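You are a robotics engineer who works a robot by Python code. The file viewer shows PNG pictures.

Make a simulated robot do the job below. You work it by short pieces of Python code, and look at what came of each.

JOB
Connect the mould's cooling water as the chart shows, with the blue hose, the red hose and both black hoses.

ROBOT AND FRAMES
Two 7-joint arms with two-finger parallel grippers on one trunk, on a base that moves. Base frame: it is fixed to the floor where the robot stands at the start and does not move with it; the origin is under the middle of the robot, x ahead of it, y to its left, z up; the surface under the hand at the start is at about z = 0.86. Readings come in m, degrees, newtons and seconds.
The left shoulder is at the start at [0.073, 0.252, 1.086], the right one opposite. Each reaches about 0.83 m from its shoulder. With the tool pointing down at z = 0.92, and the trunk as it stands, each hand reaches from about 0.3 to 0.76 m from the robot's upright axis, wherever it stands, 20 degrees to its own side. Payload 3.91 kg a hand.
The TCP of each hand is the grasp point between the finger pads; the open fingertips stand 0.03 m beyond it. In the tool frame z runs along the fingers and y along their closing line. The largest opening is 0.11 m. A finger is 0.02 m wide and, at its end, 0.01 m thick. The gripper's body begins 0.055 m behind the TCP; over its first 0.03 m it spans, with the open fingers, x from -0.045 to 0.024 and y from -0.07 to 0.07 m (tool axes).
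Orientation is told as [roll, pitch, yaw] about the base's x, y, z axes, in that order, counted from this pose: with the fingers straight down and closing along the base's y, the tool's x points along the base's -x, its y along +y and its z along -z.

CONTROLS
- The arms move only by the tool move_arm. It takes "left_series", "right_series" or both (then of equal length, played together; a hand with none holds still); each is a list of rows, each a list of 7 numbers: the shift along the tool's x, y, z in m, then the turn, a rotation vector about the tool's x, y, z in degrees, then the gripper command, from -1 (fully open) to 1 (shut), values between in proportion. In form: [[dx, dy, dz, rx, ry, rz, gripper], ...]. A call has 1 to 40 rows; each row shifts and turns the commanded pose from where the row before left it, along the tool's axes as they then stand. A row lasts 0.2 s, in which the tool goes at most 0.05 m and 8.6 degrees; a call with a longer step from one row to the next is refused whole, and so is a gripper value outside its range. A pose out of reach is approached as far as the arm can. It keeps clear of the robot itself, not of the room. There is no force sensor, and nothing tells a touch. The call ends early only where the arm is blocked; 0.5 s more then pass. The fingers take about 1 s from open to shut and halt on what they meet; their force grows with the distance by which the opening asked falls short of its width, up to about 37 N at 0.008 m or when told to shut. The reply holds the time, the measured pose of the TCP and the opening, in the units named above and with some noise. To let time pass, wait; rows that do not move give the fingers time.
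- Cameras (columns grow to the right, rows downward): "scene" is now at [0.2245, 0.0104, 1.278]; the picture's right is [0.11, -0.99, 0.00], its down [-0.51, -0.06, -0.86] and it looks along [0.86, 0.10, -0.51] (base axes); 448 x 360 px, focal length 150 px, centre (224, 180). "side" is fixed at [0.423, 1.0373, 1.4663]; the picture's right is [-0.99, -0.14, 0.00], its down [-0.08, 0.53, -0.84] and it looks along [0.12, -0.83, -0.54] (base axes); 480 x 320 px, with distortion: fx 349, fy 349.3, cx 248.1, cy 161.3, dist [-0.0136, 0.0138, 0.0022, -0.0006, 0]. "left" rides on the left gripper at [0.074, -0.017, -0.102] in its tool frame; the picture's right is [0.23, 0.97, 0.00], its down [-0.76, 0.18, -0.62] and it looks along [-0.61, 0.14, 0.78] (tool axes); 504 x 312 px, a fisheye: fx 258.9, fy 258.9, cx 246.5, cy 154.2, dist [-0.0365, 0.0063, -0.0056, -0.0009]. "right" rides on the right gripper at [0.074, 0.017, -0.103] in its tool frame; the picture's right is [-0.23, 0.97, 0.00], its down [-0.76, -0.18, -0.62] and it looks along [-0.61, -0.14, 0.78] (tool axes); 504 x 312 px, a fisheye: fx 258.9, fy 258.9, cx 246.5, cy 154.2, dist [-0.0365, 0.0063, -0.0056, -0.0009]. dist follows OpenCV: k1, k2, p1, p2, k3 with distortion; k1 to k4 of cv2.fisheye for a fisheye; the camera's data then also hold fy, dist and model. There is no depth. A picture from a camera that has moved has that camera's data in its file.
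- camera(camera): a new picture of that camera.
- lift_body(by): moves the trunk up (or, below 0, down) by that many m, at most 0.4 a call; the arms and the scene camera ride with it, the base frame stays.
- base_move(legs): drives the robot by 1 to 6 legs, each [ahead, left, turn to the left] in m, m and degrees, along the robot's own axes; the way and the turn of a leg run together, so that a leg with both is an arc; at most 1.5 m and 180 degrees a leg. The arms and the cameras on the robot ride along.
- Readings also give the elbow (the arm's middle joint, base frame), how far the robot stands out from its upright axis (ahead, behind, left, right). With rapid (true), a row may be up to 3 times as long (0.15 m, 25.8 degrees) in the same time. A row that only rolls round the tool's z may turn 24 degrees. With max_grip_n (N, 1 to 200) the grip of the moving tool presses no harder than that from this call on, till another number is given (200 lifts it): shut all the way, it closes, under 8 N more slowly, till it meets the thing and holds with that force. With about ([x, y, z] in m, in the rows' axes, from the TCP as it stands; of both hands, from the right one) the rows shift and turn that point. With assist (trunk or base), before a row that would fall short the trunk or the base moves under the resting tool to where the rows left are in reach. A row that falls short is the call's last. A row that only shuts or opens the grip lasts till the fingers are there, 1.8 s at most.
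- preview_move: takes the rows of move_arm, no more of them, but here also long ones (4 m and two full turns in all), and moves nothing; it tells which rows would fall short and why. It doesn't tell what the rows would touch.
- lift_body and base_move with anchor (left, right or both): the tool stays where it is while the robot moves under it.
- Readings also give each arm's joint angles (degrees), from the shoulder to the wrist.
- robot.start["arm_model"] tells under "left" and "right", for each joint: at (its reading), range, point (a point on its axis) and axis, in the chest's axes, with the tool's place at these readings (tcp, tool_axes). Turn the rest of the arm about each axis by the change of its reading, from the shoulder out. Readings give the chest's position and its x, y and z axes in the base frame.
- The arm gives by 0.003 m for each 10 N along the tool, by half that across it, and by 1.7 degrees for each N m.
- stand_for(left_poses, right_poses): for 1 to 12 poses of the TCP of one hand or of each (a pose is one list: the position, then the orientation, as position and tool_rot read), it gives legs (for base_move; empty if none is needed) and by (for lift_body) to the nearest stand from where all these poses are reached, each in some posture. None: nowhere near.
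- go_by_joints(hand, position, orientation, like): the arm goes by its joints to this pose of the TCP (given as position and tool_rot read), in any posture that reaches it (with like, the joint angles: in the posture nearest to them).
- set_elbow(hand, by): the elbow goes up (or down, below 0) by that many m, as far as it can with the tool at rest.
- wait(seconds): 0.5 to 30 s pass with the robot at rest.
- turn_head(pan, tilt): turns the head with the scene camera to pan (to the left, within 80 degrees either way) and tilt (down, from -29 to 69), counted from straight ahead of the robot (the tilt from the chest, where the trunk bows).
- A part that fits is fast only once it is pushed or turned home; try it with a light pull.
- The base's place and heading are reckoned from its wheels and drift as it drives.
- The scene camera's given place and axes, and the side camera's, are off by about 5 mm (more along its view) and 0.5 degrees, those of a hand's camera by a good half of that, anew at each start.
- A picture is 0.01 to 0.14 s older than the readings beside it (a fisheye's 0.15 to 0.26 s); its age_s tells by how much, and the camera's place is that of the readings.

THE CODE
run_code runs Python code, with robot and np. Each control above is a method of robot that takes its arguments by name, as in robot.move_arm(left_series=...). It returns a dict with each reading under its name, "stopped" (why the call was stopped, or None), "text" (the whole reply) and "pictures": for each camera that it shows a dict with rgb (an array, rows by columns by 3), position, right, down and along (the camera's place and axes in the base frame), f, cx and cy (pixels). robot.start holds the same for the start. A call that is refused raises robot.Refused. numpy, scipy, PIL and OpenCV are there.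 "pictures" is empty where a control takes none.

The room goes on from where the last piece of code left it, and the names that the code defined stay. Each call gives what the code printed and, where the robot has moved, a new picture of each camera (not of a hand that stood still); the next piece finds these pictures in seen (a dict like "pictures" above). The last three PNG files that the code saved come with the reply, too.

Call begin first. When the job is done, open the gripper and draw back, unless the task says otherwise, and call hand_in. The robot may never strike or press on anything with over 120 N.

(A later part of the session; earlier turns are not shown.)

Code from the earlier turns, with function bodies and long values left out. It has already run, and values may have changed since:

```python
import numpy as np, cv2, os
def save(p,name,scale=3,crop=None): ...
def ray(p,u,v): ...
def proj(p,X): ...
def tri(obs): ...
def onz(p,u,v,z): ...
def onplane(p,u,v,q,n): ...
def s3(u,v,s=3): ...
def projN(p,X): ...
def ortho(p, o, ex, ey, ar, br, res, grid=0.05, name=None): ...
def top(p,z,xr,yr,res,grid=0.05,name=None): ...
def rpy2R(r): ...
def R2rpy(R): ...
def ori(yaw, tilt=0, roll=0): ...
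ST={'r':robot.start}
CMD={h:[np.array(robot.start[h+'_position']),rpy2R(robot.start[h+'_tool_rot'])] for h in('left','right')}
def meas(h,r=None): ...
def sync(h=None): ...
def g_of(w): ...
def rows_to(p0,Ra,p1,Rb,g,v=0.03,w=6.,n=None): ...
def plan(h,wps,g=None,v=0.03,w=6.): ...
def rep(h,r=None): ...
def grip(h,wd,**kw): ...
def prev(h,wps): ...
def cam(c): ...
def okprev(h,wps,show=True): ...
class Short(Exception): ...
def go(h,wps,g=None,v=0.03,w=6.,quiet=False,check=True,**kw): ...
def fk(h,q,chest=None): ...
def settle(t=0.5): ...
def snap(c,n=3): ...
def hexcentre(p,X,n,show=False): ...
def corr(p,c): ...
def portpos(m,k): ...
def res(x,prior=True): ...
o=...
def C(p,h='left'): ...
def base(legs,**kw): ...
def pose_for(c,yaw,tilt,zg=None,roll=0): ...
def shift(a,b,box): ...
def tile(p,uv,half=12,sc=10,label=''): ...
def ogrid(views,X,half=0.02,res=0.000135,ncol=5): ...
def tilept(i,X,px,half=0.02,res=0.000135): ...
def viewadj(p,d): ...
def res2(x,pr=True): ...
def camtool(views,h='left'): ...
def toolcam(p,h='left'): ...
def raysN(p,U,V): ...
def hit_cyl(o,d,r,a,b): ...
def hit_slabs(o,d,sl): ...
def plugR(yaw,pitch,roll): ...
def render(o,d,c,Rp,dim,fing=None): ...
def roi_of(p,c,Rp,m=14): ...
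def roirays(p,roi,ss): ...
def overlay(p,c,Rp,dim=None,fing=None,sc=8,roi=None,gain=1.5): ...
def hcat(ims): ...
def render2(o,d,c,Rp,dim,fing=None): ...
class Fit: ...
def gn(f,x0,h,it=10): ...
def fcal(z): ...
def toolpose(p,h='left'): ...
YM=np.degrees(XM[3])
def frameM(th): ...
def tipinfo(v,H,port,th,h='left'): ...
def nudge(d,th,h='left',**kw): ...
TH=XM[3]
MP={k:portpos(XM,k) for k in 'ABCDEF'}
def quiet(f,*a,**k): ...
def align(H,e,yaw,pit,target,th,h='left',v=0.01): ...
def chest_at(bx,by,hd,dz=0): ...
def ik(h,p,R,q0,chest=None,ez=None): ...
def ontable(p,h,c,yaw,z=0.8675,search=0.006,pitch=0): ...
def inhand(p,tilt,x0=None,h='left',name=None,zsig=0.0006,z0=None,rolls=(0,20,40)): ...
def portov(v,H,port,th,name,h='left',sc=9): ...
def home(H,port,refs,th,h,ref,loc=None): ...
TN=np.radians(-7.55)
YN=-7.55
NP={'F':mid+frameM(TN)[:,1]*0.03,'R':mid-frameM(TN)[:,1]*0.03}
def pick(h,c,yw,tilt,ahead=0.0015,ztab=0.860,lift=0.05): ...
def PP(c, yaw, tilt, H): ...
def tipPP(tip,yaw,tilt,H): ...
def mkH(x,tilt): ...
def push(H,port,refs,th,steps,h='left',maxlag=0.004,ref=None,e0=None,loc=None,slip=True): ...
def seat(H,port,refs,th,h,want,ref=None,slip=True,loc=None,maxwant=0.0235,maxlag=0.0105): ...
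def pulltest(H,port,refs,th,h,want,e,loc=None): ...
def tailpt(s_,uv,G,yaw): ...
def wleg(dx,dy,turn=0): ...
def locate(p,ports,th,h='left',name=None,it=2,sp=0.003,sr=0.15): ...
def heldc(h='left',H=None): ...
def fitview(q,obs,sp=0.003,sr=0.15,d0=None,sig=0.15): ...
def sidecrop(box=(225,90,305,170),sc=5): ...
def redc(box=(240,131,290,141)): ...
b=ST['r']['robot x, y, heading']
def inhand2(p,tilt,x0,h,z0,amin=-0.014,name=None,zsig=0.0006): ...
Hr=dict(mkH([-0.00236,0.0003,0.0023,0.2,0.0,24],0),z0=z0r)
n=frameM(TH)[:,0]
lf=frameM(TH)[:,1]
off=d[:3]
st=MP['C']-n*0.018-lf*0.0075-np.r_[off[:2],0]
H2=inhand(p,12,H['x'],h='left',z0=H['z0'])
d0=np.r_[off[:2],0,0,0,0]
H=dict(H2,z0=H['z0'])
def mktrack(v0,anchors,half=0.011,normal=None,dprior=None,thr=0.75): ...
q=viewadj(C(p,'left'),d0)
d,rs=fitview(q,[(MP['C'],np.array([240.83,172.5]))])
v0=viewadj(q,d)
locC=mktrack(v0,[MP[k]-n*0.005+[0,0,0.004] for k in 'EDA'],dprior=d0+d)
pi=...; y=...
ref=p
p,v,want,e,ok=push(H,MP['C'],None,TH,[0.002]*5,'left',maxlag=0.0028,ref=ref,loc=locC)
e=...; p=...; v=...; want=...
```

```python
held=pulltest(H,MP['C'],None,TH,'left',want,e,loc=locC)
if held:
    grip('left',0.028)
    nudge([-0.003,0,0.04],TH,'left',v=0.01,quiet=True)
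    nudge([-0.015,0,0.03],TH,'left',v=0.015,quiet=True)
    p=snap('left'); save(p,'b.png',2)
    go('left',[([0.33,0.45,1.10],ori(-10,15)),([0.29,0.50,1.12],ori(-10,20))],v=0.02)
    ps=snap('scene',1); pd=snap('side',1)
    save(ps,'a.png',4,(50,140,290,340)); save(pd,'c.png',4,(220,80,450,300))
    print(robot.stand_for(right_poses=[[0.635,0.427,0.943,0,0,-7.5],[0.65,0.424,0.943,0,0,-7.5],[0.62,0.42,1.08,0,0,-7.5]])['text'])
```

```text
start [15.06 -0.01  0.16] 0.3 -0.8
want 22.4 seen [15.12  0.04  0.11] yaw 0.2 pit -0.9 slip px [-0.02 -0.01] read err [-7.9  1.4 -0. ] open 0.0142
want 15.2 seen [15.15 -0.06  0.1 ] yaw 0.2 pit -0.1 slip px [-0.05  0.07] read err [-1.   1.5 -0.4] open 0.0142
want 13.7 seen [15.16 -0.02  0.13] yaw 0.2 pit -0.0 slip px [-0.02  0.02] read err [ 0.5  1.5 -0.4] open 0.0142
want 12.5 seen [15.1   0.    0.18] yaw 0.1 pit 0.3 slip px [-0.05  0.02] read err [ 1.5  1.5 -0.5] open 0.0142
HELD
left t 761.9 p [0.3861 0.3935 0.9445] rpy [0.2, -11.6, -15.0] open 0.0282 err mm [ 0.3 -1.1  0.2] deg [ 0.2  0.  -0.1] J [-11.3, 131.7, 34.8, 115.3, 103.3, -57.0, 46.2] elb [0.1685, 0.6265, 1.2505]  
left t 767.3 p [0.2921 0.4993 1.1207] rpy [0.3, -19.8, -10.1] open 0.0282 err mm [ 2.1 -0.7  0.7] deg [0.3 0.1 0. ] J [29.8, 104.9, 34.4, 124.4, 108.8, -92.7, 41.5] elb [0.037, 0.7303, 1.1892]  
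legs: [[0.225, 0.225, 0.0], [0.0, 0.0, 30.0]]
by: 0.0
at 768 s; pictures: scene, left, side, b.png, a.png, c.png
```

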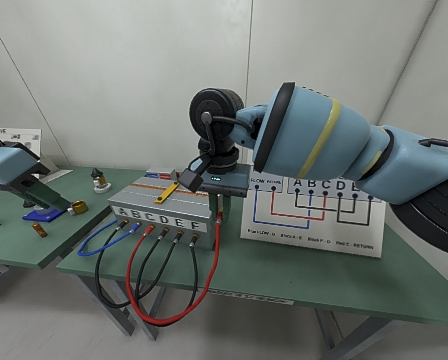

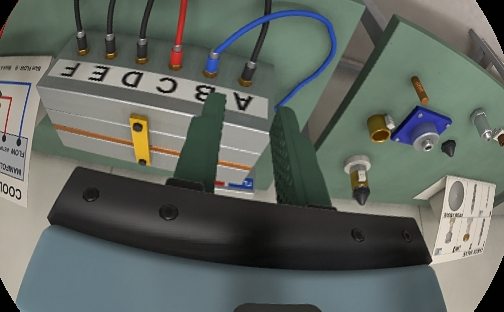

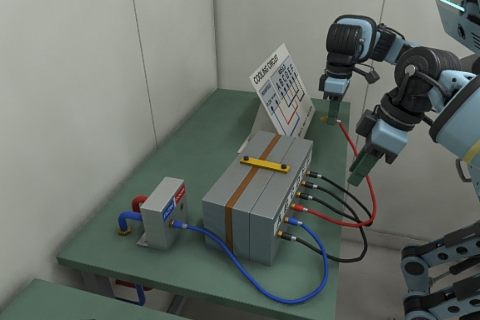

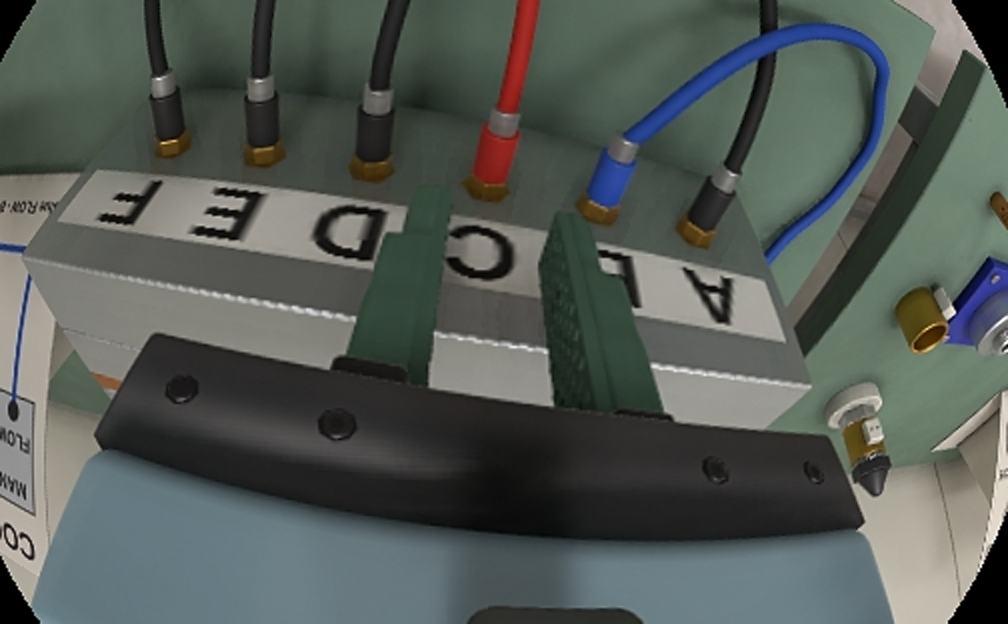

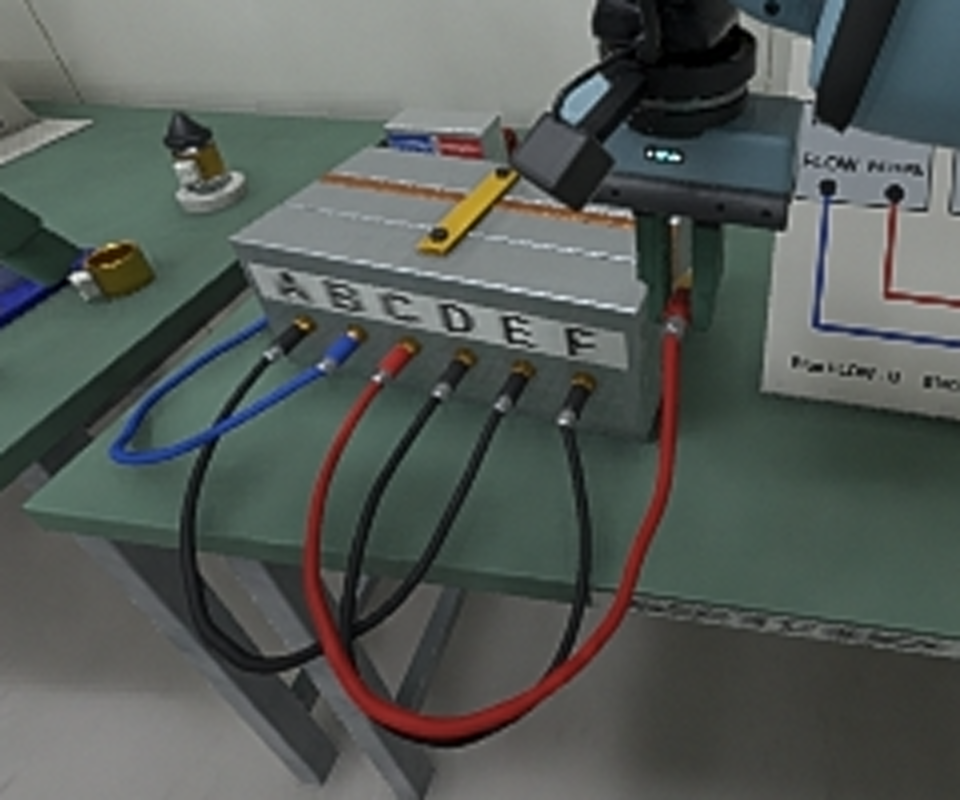

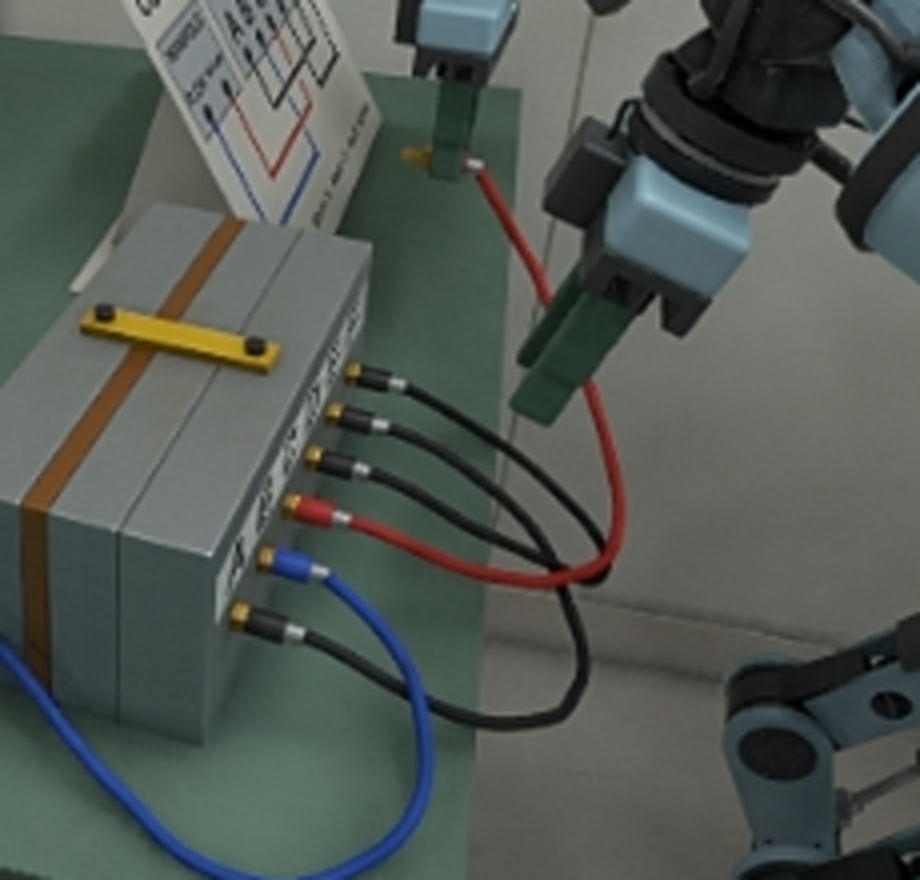

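```python
print('legs',onz(ps,157,338,0),onz(ps,131,335,0))
print(ST['r']['stands out'],ST['r']['right_joint angles'])
q0=np.array(ST['r']['right_joint angles'],float)
nn=frameM(TN)[:,0]
tg=[tipPP(NP['R']-nn*0.05+[0,0,0.14],YN,0,Hr),tipPP(NP['R']-nn*0.01+[0,0,0.09],YN,0,Hr),tipPP(NP['R']-nn*0.01,YN,0,Hr),tipPP(NP['R']+nn*0.023,YN,0,Hr)]
for s in [(-0.01,0.32,25),(-0.02,0.36,25),(0,0.36,20),(-0.02,0.36,32),(-0.03,0.40,25),(-0.02,0.42,15)]:
    ch=chest_at(*s); q=q0; print(s)
    for t in tg:
        q,er,pts=ik('right',*t,q,ch); print('   ',np.round(q),round(er,3),'elb',np.round(pts[3],3))
```

```text
legs [0.3732 0.5701 0.    ] [0.3857 0.7347 0.    ]
[0.514, 0.305, 0.645, 0.309] [137.7, 0.6, -81.6, 78.2, -74.7, 101.5, -95.0]
(-0.01, 0.32, 25)
    [138.  23. -85.  70. -79. 106. -98.] 0.0 elb [0.481 0.157 1.182]
    [ 134.   23.  -88.   65.  -82.  102. -105.] 0.0 elb [0.488 0.16  1.157]
    [ 126.   26.  -90.   70.  -86.   93. -102.] 0.0 elb [0.495 0.149 1.114]
    [ 126.   23.  -91.   61.  -87.   93. -110.] 0.0 elb [0.494 0.164 1.113]
(-0.02, 0.36, 25)
    [ 138.   29.  -85.   75.  -79.  107. -100.] 0.0 elb [0.474 0.161 1.179]
    [ 133.   29.  -87.   69.  -83.  102. -106.] 0.0 elb [0.48  0.165 1.154]
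    [ 126.   32.  -90.   75.  -87.   94. -104.] 0.0 elb [0.486 0.154 1.112]
    [ 126.   29.  -90.   65.  -87.   94. -111.] 0.0 elb [0.486 0.169 1.111]
(0, 0.36, 20)
    [138.  22. -85.  73. -78. 106. -99.] 0.0 elb [0.475 0.159 1.183]
    [ 133.   22.  -87.   68.  -82.  101. -106.] 0.0 elb [0.481 0.163 1.158]
    [ 126.   24.  -90.   73.  -86.   93. -104.] 0.0 elb [0.488 0.152 1.114]
    [ 126.   22.  -90.   63.  -87.   93. -111.] 0.0 elb [0.488 0.168 1.113]
(-0.02, 0.36, 32)
    [140.  41. -87.  84. -77. 107. -95.] 0.0 elb [0.496 0.153 1.178]
    [ 136.   42.  -90.   80.  -81.  102. -102.] 0.0 elb [0.502 0.154 1.155]
    [ 128.   44.  -93.   84.  -85.   93. -100.] 0.0 elb [0.506 0.144 1.116]
    [ 127.   42.  -93.   76.  -86.   93. -107.] 0.0 elb [0.508 0.155 1.115]
(-0.03, 0.4, 25)
    [ 139.   35.  -86.   78.  -78.  107. -102.] 0.0 elb [0.463 0.167 1.178]
    [ 134.   35.  -88.   73.  -82.  102. -109.] 0.0 elb [0.469 0.171 1.154]
    [ 126.   37.  -91.   78.  -86.   93. -107.] 0.0 elb [0.474 0.16  1.113]
    [ 126.   35.  -91.   68.  -86.   93. -114.] 0.0 elb [0.475 0.177 1.113]
(-0.02, 0.42, 15)
    [ 138.   22.  -86.   70.  -78.  106. -108.] 0.0 elb [0.436 0.179 1.184]
    [ 134.   21.  -88.   63.  -82.  101. -115.] 0.0 elb [0.442 0.189 1.159]
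    [ 126.   23.  -91.   68.  -86.   93. -113.] 0.0 elb [0.449 0.176 1.115]
    [ 126.   20.  -91.   57.  -86.   93. -120.] 0.0 elb [0.449 0.199 1.114]
at 768 s; pictures: none, as the robot has not moved
```

```python
corner=np.array([0.553,0.072,1.12])
for s in [(0,0.45,15),(-0.01,0.45,20),(0,0.48,10),(0.01,0.5,5)]:
    ch=chest_at(*s); print(s)
    for ez in (None,1.19):
        q=q0
        for t in tg[1:]:
            q,er,pts=ik('right',*t,q,ch,ez); print('   ',ez,np.round(q),round(er,3),'elb',np.round(pts[3],3),'to chart %.3f'%np.linalg.norm(pts[3]-corner))
```

```text
(0, 0.45, 15)
    None [ 133.   28.  -87.   74.  -82.  102. -111.] 0.0 elb [0.46  0.177 1.155] to chart 0.145
    None [ 126.   30.  -90.   79.  -86.   93. -109.] 0.0 elb [0.464 0.166 1.112] to chart 0.130
    None [ 126.   27.  -90.   69.  -87.   94. -116.] 0.0 elb [0.467 0.183 1.112] to chart 0.141
    1.19 [ 142.   28. -101.   74.  -72.   94. -113.] 0.0 elb [0.45  0.177 1.19 ] to chart 0.163
    1.19 [ 143.   26. -119.   79.  -66.   77. -113.] 0.0 elb [0.451 0.181 1.19 ] to chart 0.165
    1.19 [ 143.   23. -123.   69.  -62.   77. -121.] 0.0 elb [0.453 0.202 1.19 ] to chart 0.178
(-0.01, 0.45, 20)
    None [ 134.   36.  -87.   78.  -82.  103. -109.] 0.0 elb [0.467 0.174 1.152] to chart 0.137
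    None [ 126.   38.  -90.   83.  -86.   94. -108.] 0.0 elb [0.47  0.163 1.111] to chart 0.123
    None [ 126.   35.  -90.   73.  -87.   94. -114.] 0.0 elb [0.473 0.178 1.11 ] to chart 0.133
    1.19 [ 143.   35. -103.   78.  -72.   94. -111.] 0.0 elb [0.456 0.173 1.19 ] to chart 0.156
    1.19 [ 145.   34. -121.   83.  -68.   77. -112.] 0.0 elb [0.457 0.177 1.19 ] to chart 0.158
    1.19 [ 144.   31. -124.   73.  -64.   77. -119.] 0.0 elb [0.46  0.195 1.19 ] to chart 0.170
(0, 0.48, 10)
    None [ 133.   24.  -87.   69.  -82.  102. -116.] 0.0 elb [0.439 0.192 1.157] to chart 0.170
    None [ 126.   26.  -90.   75.  -86.   93. -114.] 0.0 elb [0.443 0.181 1.113] to chart 0.155
    None [ 126.   23.  -90.   64.  -87.   93. -121.] 0.0 elb [0.447 0.201 1.113] to chart 0.168
    1.19 [ 141.   23. -101.   69.  -72.   94. -117.] 0.0 elb [0.43  0.193 1.19 ] to chart 0.186
    1.19 [ 142.   22. -119.   75.  -65.   77. -118.] 0.0 elb [0.43  0.197 1.19 ] to chart 0.189
    1.19 [ 142.   18. -125.   64.  -59.   76. -126.] 0.0 elb [0.433 0.222 1.19 ] to chart 0.205
(0.01, 0.5, 5)
    None [ 133.   19.  -87.   67.  -82.  101. -119.] 0.0 elb [0.427 0.202 1.158] to chart 0.185
    None [ 126.   21.  -90.   72.  -86.   93. -116.] 0.0 elb [0.432 0.189 1.114] to chart 0.169
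    None [ 126.   18.  -90.   61.  -87.   93. -124.] 0.0 elb [0.436 0.212 1.113] to chart 0.183
    1.19 [ 140.   19. -100.   67.  -72.   94. -120.] 0.0 elb [0.419 0.203 1.19 ] to chart 0.200
    1.19 [ 142.   18. -119.   72.  -63.   77. -121.] 0.0 elb [0.419 0.207 1.19 ] to chart 0.203
    1.19 [ 142.   12. -125.   61.  -56.   76. -130.] 0.0 elb [0.422 0.235 1.19 ] to chart 0.221
at 768 s; pictures: none, as the robot has not moved
```

```python
r=robot.turn_head(pan=80,tilt=25); ps=snap('scene',1); save(ps,'a.png',2)
r=robot.turn_head(pan=0,tilt=32)
print(r['head pan, tilt'])
```

```text
[0.0, 31.9]
at 773 s; pictures: scene, side, a.png
```

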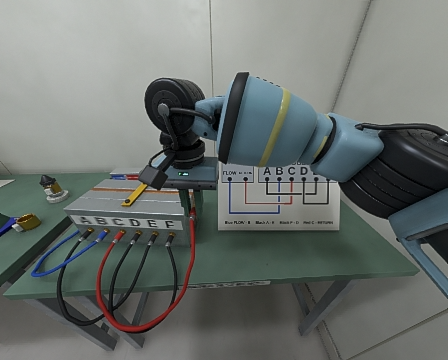

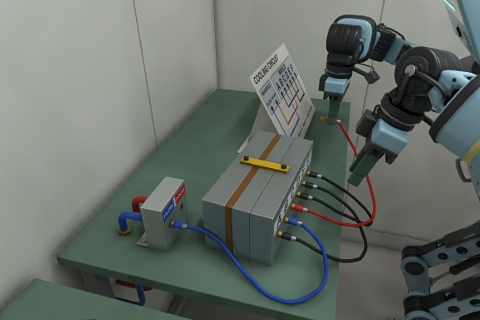

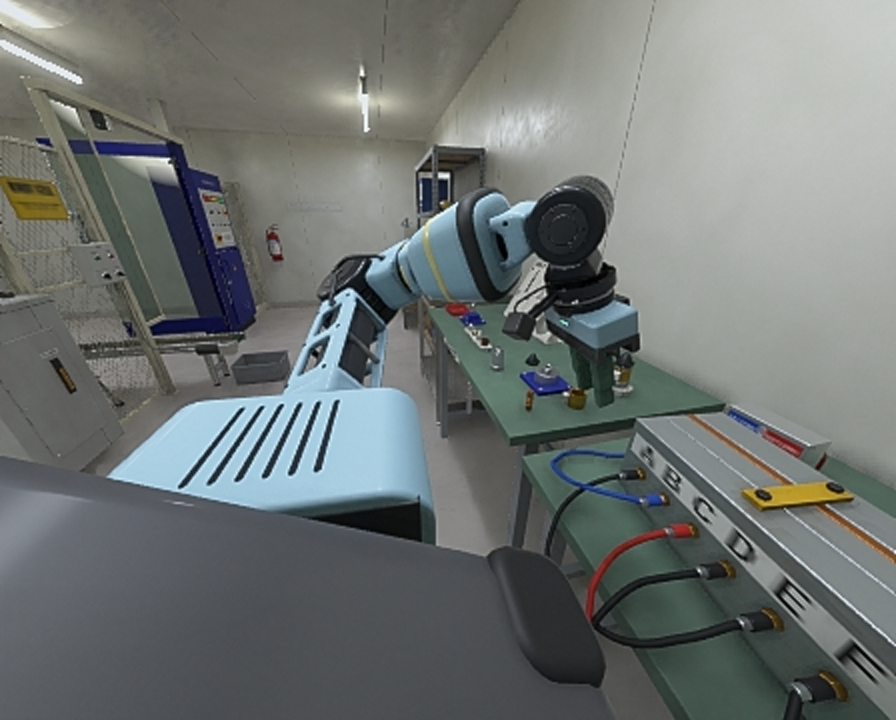

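```python
go('right',[PP([0.345,0.21,1.075],-10,0,Hr)],v=0.012,quiet=True)
b=ST['r']['robot x, y, heading']
base([wleg(-0.115-b[0],0.38-b[1],0-b[2])],anchor='right')
rep('right')
go('right',[PP([0.39,0.32,1.09],-8,0,Hr),PP([0.46,0.385,1.085],-8,0,Hr)],v=0.012)
ps=snap('scene',1); pd=snap('side',1)
save(ps,'a.png',3,(90,100,380,340)); save(pd,'c.png',3,(130,30,450,300))
```

```text
PREVIEW 1 rows: right hand would fall short: row 1 (row 1: the arm would meet the robot's body; short by 0.004 m and 0.0 degrees; the last pose is in reach with the trunk moved by 0.05 m; with assist the robot looks for a place from which the rows are in reach)
Traceback (most recent call last):
  File "code142", line 1, in <module>
    go('right',[PP([0.345,0.21,1.075],-10,0,Hr)],v=0.012,quiet=True)
    ~~^^^^^^^^^^^^^^^^^^^^^^^^^^^^^^^^^^^^^^^^^^^^^^^^^^^^^^^^^^^^^^
  File "code8", line 15, in go
    if check and not okprev(h,wps): raise Short('not in reach')
                                    ^^^^^^^^^^^^^^^^^^^^^^^^^^^
Short: not in reach
at 773 s; pictures: scene, side
```

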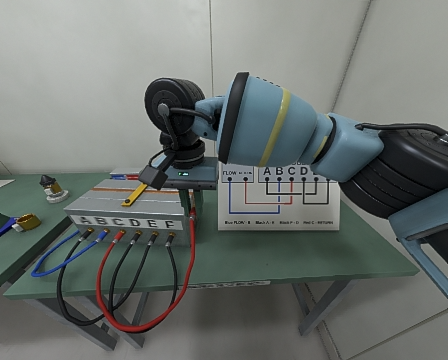

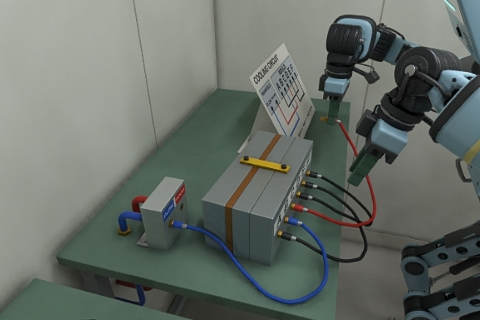

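```python
b=ST['r']['robot x, y, heading']
base([wleg(-0.125-b[0],0.37-b[1],0-b[2])],anchor='right')
rep('right')
go('right',[PP([0.37,0.29,1.08],-10,0,Hr),PP([0.44,0.36,1.08],-8,0,Hr)],v=0.012)
ps=snap('scene',1); pd=snap('side',1)
save(ps,'a.png',3,(90,100,380,340)); save(pd,'c.png',3,(130,30,450,300))
```

```text
base [-0.1389, 0.3752, -0.0] chest [-0.0856, 0.3724, 1.0993] L [0.2473, 0.7587, 1.1203] R [0.3142, 0.1694, 1.0709] [0.1801, -0.0933, 1.1638]
right t 777.4 p [0.3142 0.1694 1.0709] rpy [-0.2, -0.3, -14.3] open 0.0142 err mm [0. 0. 0.] deg [0. 0. 0.] J [135.9, 44.2, -78.6, 108.4, -72.3, 107.1, -97.8] elb [0.1801, -0.0933, 1.1638]  
right t 782.0 p [0.4438 0.359  1.1041] rpy [0.0, -0.1, -8.4] open 0.0142 err mm [ 1.5 -0.4  1.4] deg [-0.  -0.1 -0.4] J [141.7, 1.9, -88.1, 52.8, -74.7, 104.6, -118.6] elb [0.2429, 0.1429, 1.2099]
at 783 s; pictures: scene, right, left, side, a.png, c.png
```

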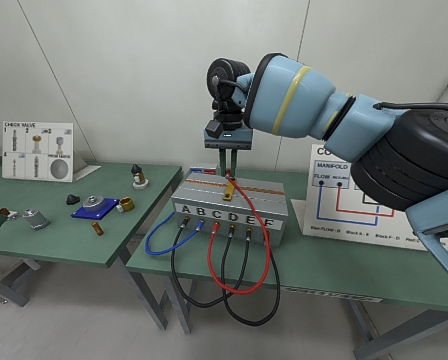

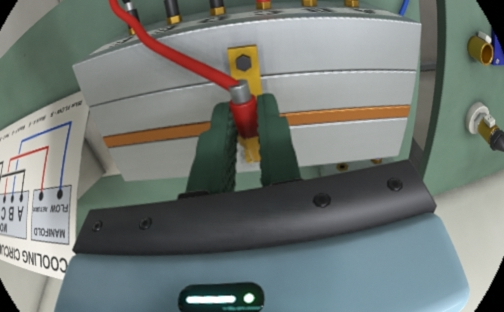

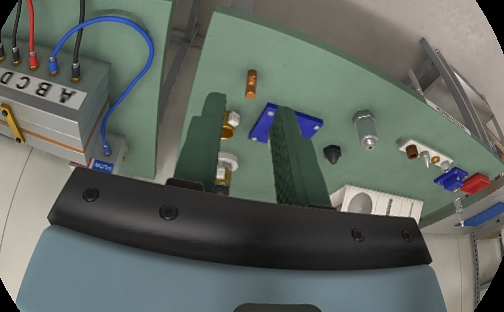

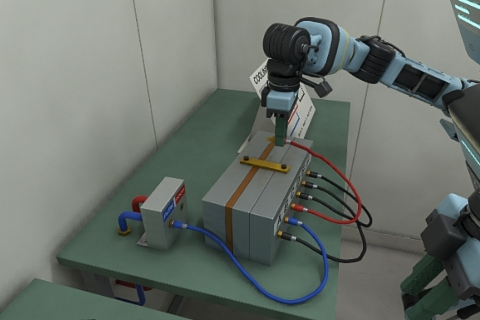

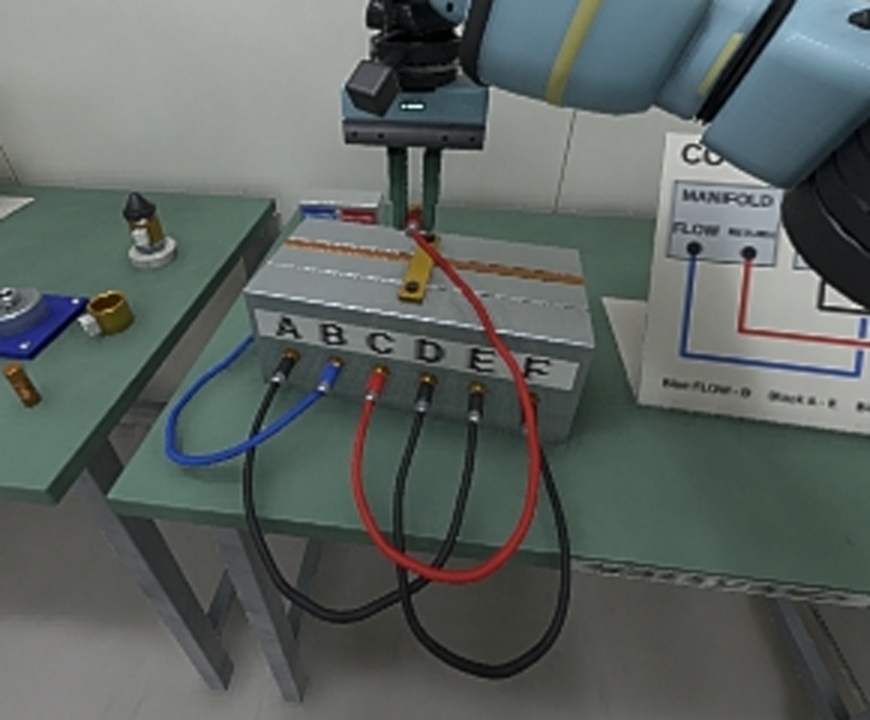

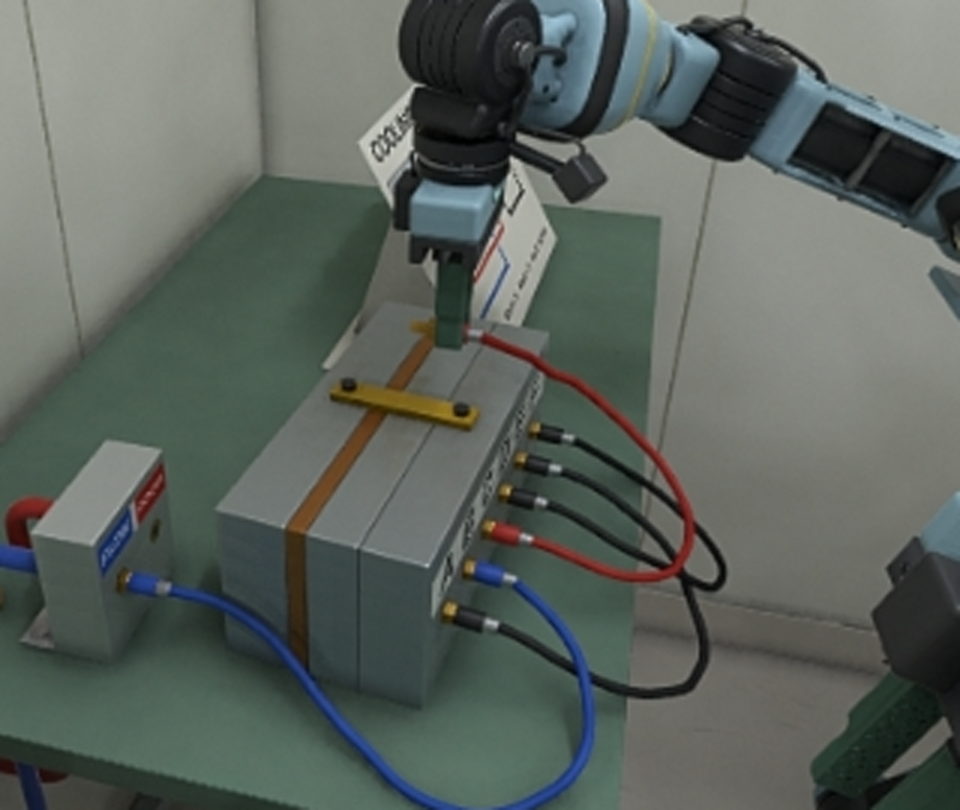

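```python
b=ST['r']['robot x, y, heading']
base([wleg(-0.07-b[0],0.44-b[1],5-b[2])],anchor='right')
go('right',[PP([0.53,0.41,1.075],-8,0,Hr)],v=0.01)
b=ST['r']['robot x, y, heading']
base([wleg(-0.005-b[0],0.478-b[1],10-b[2])],anchor='right')
rep('right')
ps=snap('scene',1); pd=snap('side',1); p=snap('right')
save(ps,'a.png',3,(120,100,410,340)); save(pd,'c.png',3,(130,30,450,300)); save(p,'b.png',2)
```

```text
base [-0.0772, 0.4407, 4.6] chest [-0.0192, 0.4452, 1.0993] L [0.276, 0.8587, 1.1198] R [0.4432, 0.3586, 1.1034] [0.3112, 0.0938, 1.2065]
right t 788.9 p [0.5315 0.4087 1.0986] rpy [0.1, -0.1, -8.2] open 0.0142 err mm [-0.8 -0.7  0.9] deg [ 0.1 -0.1 -0.2] J [140.2, 10.9, -88.1, 57.3, -76.5, 104.8, -118.4] elb [0.3341, 0.1925, 1.2012]  
base [-0.0074, 0.4832, 10.1] chest [0.0486, 0.4918, 1.0999] L [0.3058, 0.9308, 1.1198] R [0.5311, 0.4087, 1.0993] [0.4061, 0.1411, 1.2016]
right t 792.0 p [0.5311 0.4087 1.0993] rpy [-0.1, 0.2, -8.1] open 0.0142 err mm [0. 0. 0.] deg [0. 0. 0.] J [142.1, 33.2, -86.4, 90.4, -71.2, 105.0, -101.4] elb [0.4061, 0.1411, 1.2016]
at 794 s; pictures: scene, right, left, side, a.png, c.png, b.png
```

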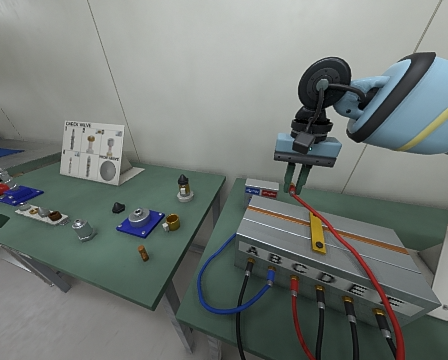

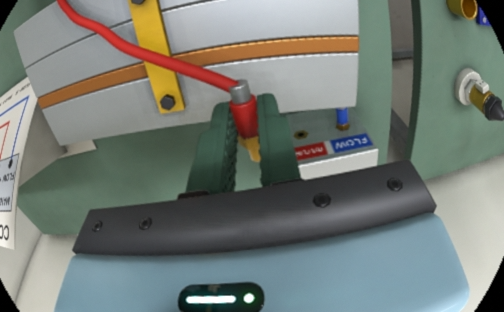

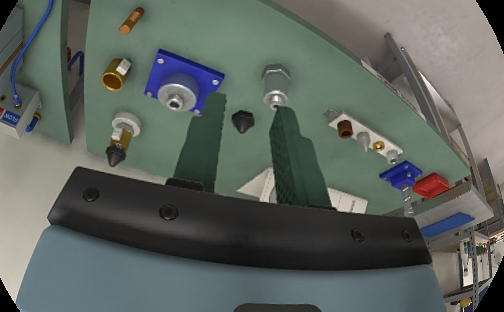

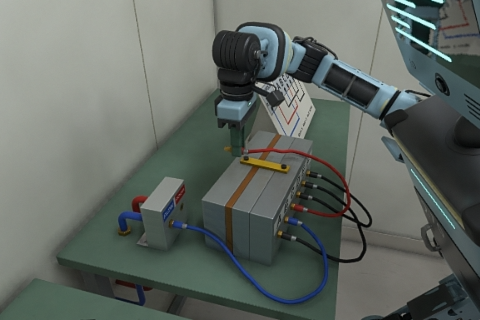

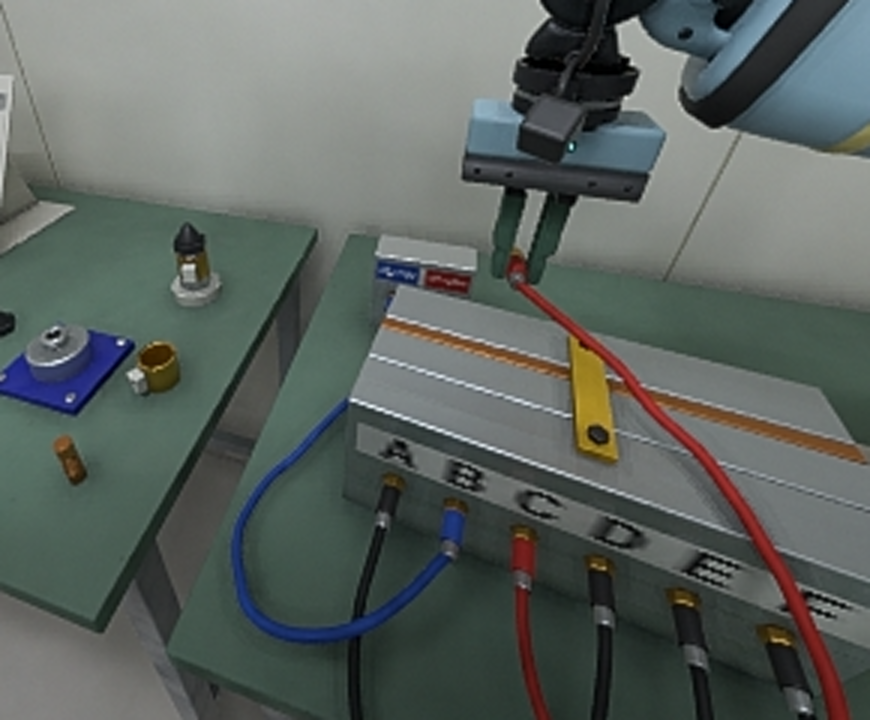

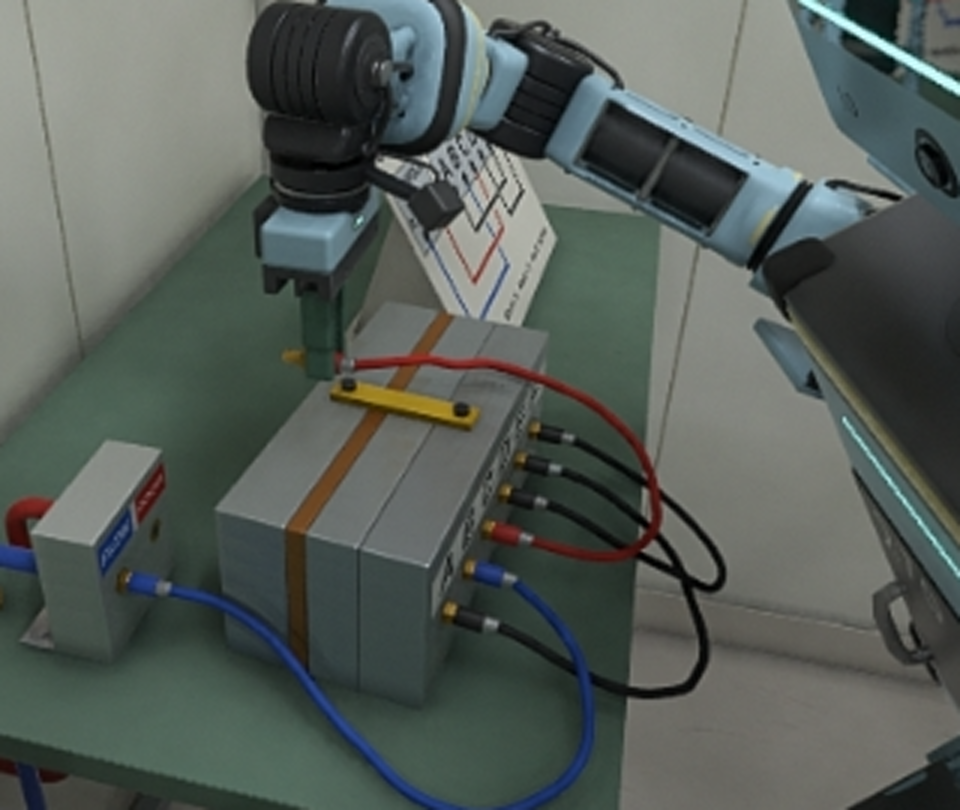

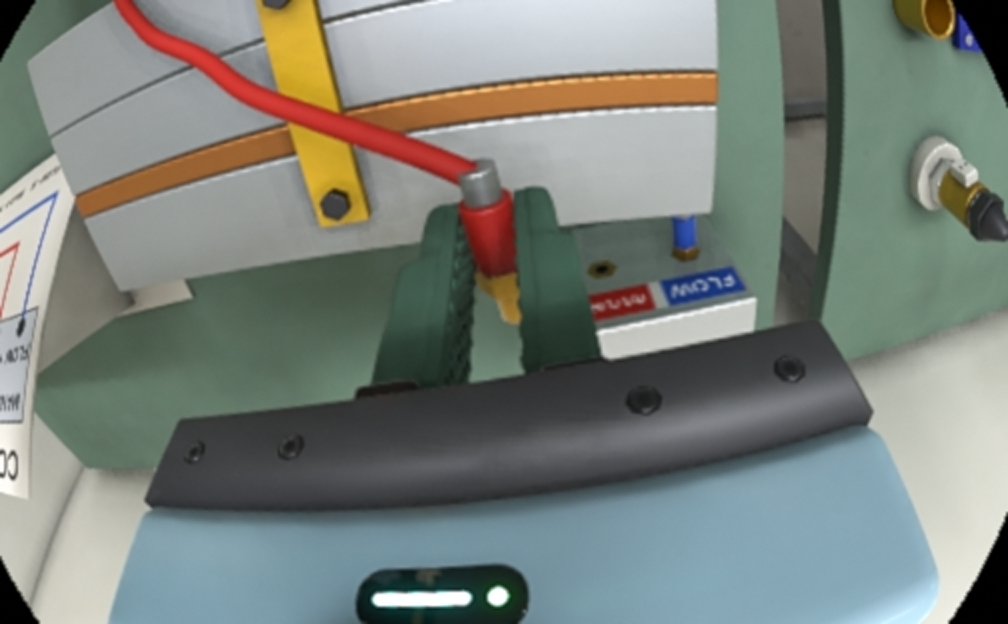

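```python
q=C(p,'right'); print(proj(q,NP['R']))
v=locate(p,[NP['R']],TN,'right',it=3,sp=0.008,name='c.png'); offR=v['position']-q['position']; print(offR)
cr=[onz(v,357,106.5,1.0),onz(v,60,144.5,1.0),onz(v,168,102,1.015),onz(v,377.5,149,0.98)]; print(np.round(cr,4))
o=np.r_[offR[:2],0]
go('right',[tipPP(NP['R']-nn*0.03+[0,0.02,0.16]-o,YN,0,Hr),tipPP(NP['R']-nn*0.008+[0,0.004,0.125]-o,YN,0,Hr)],v=0.008)
ps=snap('scene',1); pd=snap('side',1); p=snap('right')
save(pd,'a.png',4,(130,100,400,270)); save(p,'b.png',2)
```

```text
[290.2814 138.7744]
Traceback (most recent call last):
  File "code145", line 2, in <module>
    v=locate(p,[NP['R']],TN,'right',it=3,sp=0.008,name='c.png'); offR=v['position']-q['position']; print(offR)
  File "code83", line 11, in locate
    s=least_squares(f,d,x_scale=0.001); d=s.x
  File "code83", line 10, in <lambda>
    f=lambda d:np.r_[np.concatenate([(proj(viewadj(q,d),X)-uv)/0.15 for X,uv,ar in good]),d[:3]/np.array([sp,sp,0.001]),d[3:]/np.radians([0.12,0.12,sr])]
                     ~~~~~~~~~~~~~~^^^^^^^^^^^^^^^^^^^^^^^^^^^^^^^^^^^^^^^^^^^^^^^^^^^^^^
ValueError: need at least one array to concatenate
at 794 s; pictures: none, as the robot has not moved
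```

```python
d,rs=fitview(q,[(NP['R'],np.array([300.3,134.3]))],sp=0.02); print('from port',d*1000)
v=viewadj(q,d)
print('BL',onz(v,355.3,106.3,1.0),'(0.599,0.483) BR',onz(v,60,144.5,1.0),'(0.517,0.165) bolt',onz(v,167.5,102,1.013),'(0.526,0.326) man FL',onz(v,377.5,148.5,0.98),'(0.681,0.509)')
top(v,1.0,(0.45,0.72),(0.12,0.56),0.0005,name='a.png',grid=0.025)
save(p,'b.png',8,(270,90,400,180))
```

```text
from port [  2.2526 -14.9537   0.0044  -0.0469  -0.011   -0.0528]
BL [0.5985 0.4824 1.    ] (0.599,0.483) BR [0.5177 0.1567 1.    ] (0.517,0.165) bolt [0.5276 0.3261 1.013 ] (0.526,0.326) man FL [0.6794 0.51   0.98  ] (0.681,0.509)
at 794 s; pictures: a.png, b.png
```

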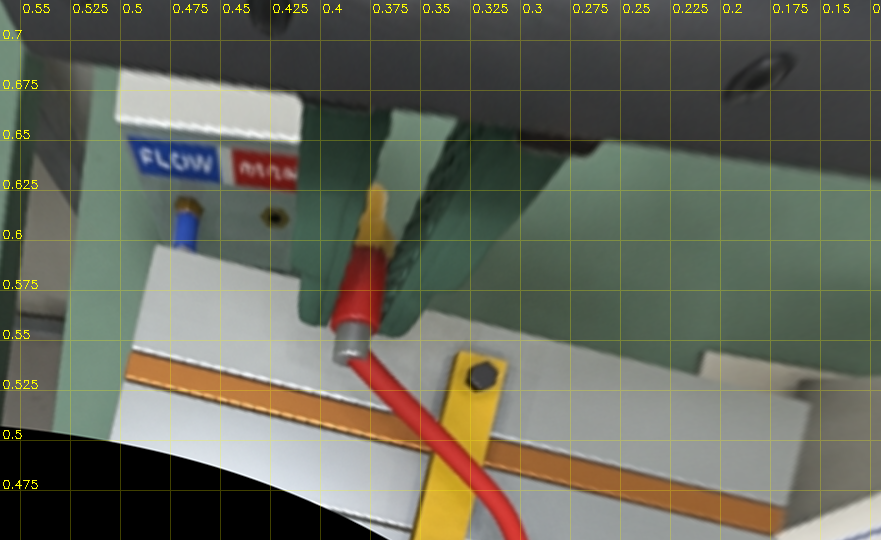

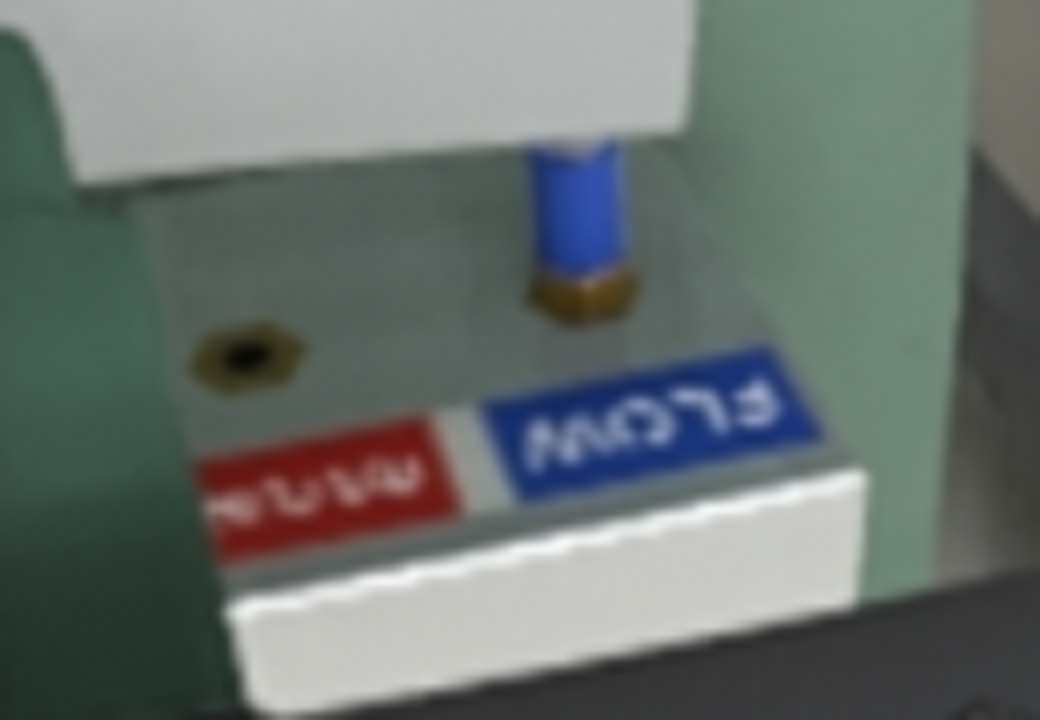

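```python
o=np.r_[d[:2],0]; dR=np.r_[d[:2],0,0,0,0]
go('right',[tipPP(NP['R']-nn*0.035+[0,0.015,0.16]-o,YN,0,Hr),tipPP(NP['R']-nn*0.009+[0,0.004,0.13]-o,YN,0,Hr),tipPP(NP['R']-nn*0.009+[0,0.002,0.085]-o,YN,0,Hr)],v=0.007)
pd=snap('side',2); p=snap('right')
v=viewadj(C(p,'right'),dR); tipinfo(v,Hr,NP['R'],TN,'right'); print(proj(v,NP['R']),proj(v,NP['F']-nn*0.005+[0,0,0.004]))
save(pd,'a.png',4,(130,60,400,270)); save(p,'b.png',2)
```

```text
right t 799.4 p [0.627  0.4432 1.028 ] rpy [0.2, -0.3, -7.7] open 0.0142 err mm [-0.1 -0.5  0.3] deg [ 0.2 -0.3 -0.1] J [137.1, 21.8, -95.3, 67.0, -76.4, 96.4, -116.7] elb [0.429, 0.2081, 1.1742]  
  tip in/left/up mm [-10.46   3.62  85.93] yaw 0.1 pitch 0.1
[252.789 108.631] [315.3143  94.1949]
at 800 s; pictures: scene, right, side, a.png, b.png
```

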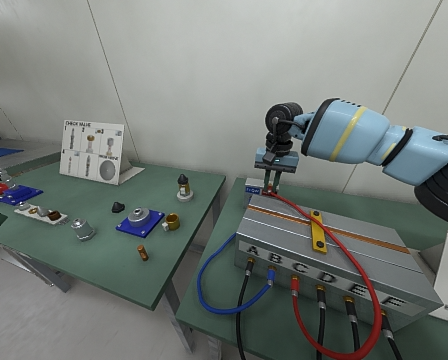

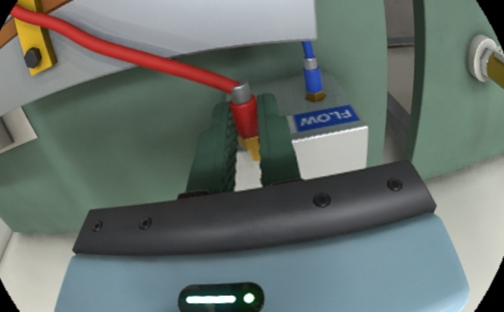

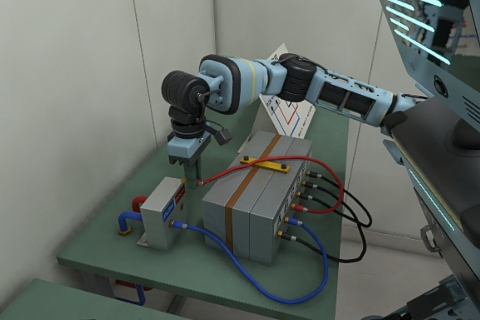

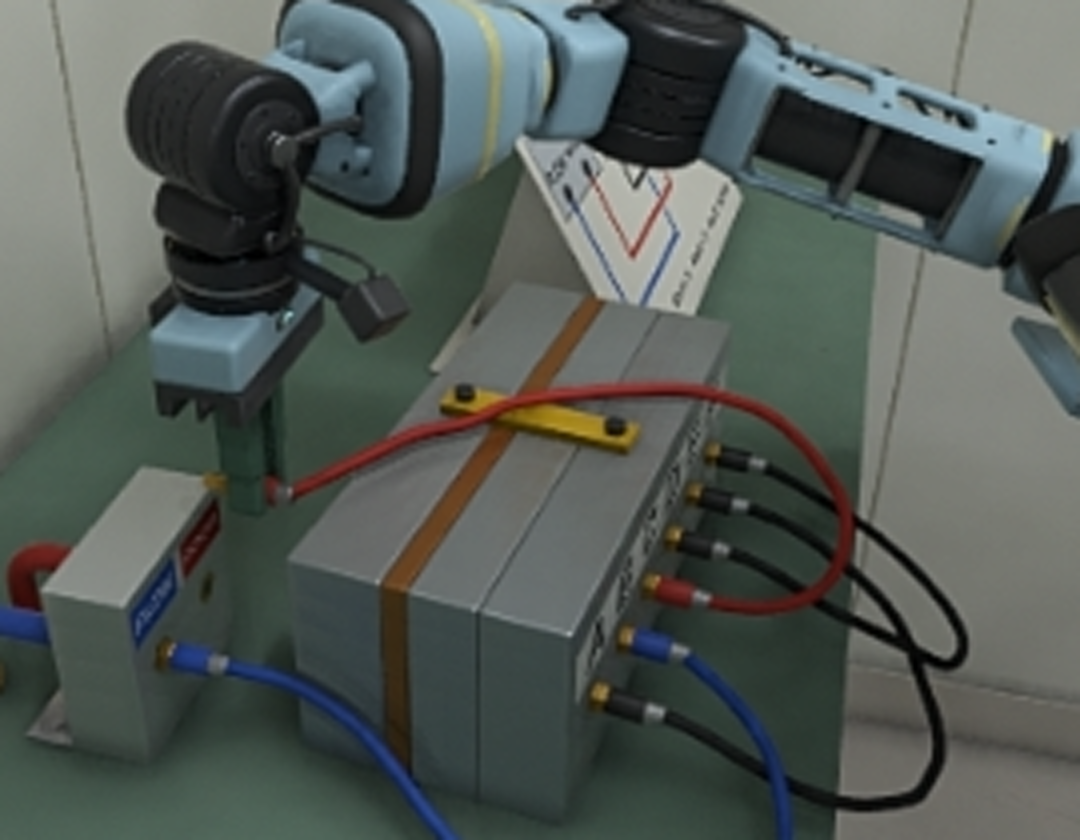

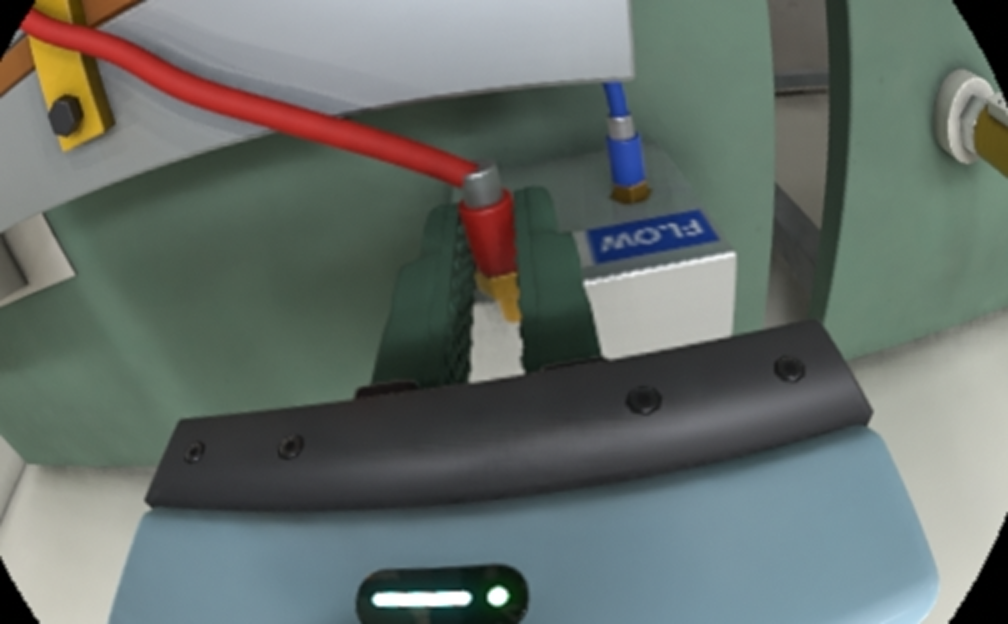

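```python
ln=frameM(TN)[:,1]; ims=[]
for dz in (0.05,0.022):
    go('right',[tipPP(NP['R']-nn*0.0085+ln*0.005+[0,0,dz]-o,YN,0,Hr)],v=0.005)
    pd=snap('side',1); ims.append(cv2.resize(pd['rgb'][110:260,140:370],None,fx=3.5,fy=3.5,interpolation=cv2.INTER_CUBIC))
save(np.hstack(ims),'a.png',1)
p=snap('right'); v=viewadj(C(p,'right'),dR); tipinfo(v,Hr,NP['R'],TN,'right'); save(p,'b.png',2)
```

```text
right t 802.5 p [0.6286 0.4474 0.9931] rpy [0.2, -0.3, -7.7] open 0.0142 err mm [0.4 0.8 0.4] deg [ 0.2 -0.3 -0.1] J [133.9, 22.0, -96.0, 68.6, -78.3, 93.3, -115.8] elb [0.4344, 0.2056, 1.1565]  
right t 804.5 p [0.6289 0.4469 0.9639] rpy [0.2, -0.2, -7.6] open 0.0142 err mm [ 0.7  0.3 -0.8] deg [ 0.2 -0.2 -0. ] J [131.6, 22.6, -96.7, 70.1, -79.9, 90.8, -115.1] elb [0.437, 0.2034, 1.1418]  
  tip in/left/up mm [-9.14  6.24 22.32] yaw 0.1 pitch 0.2
at 806 s; pictures: scene, right, side, a.png, b.png
```

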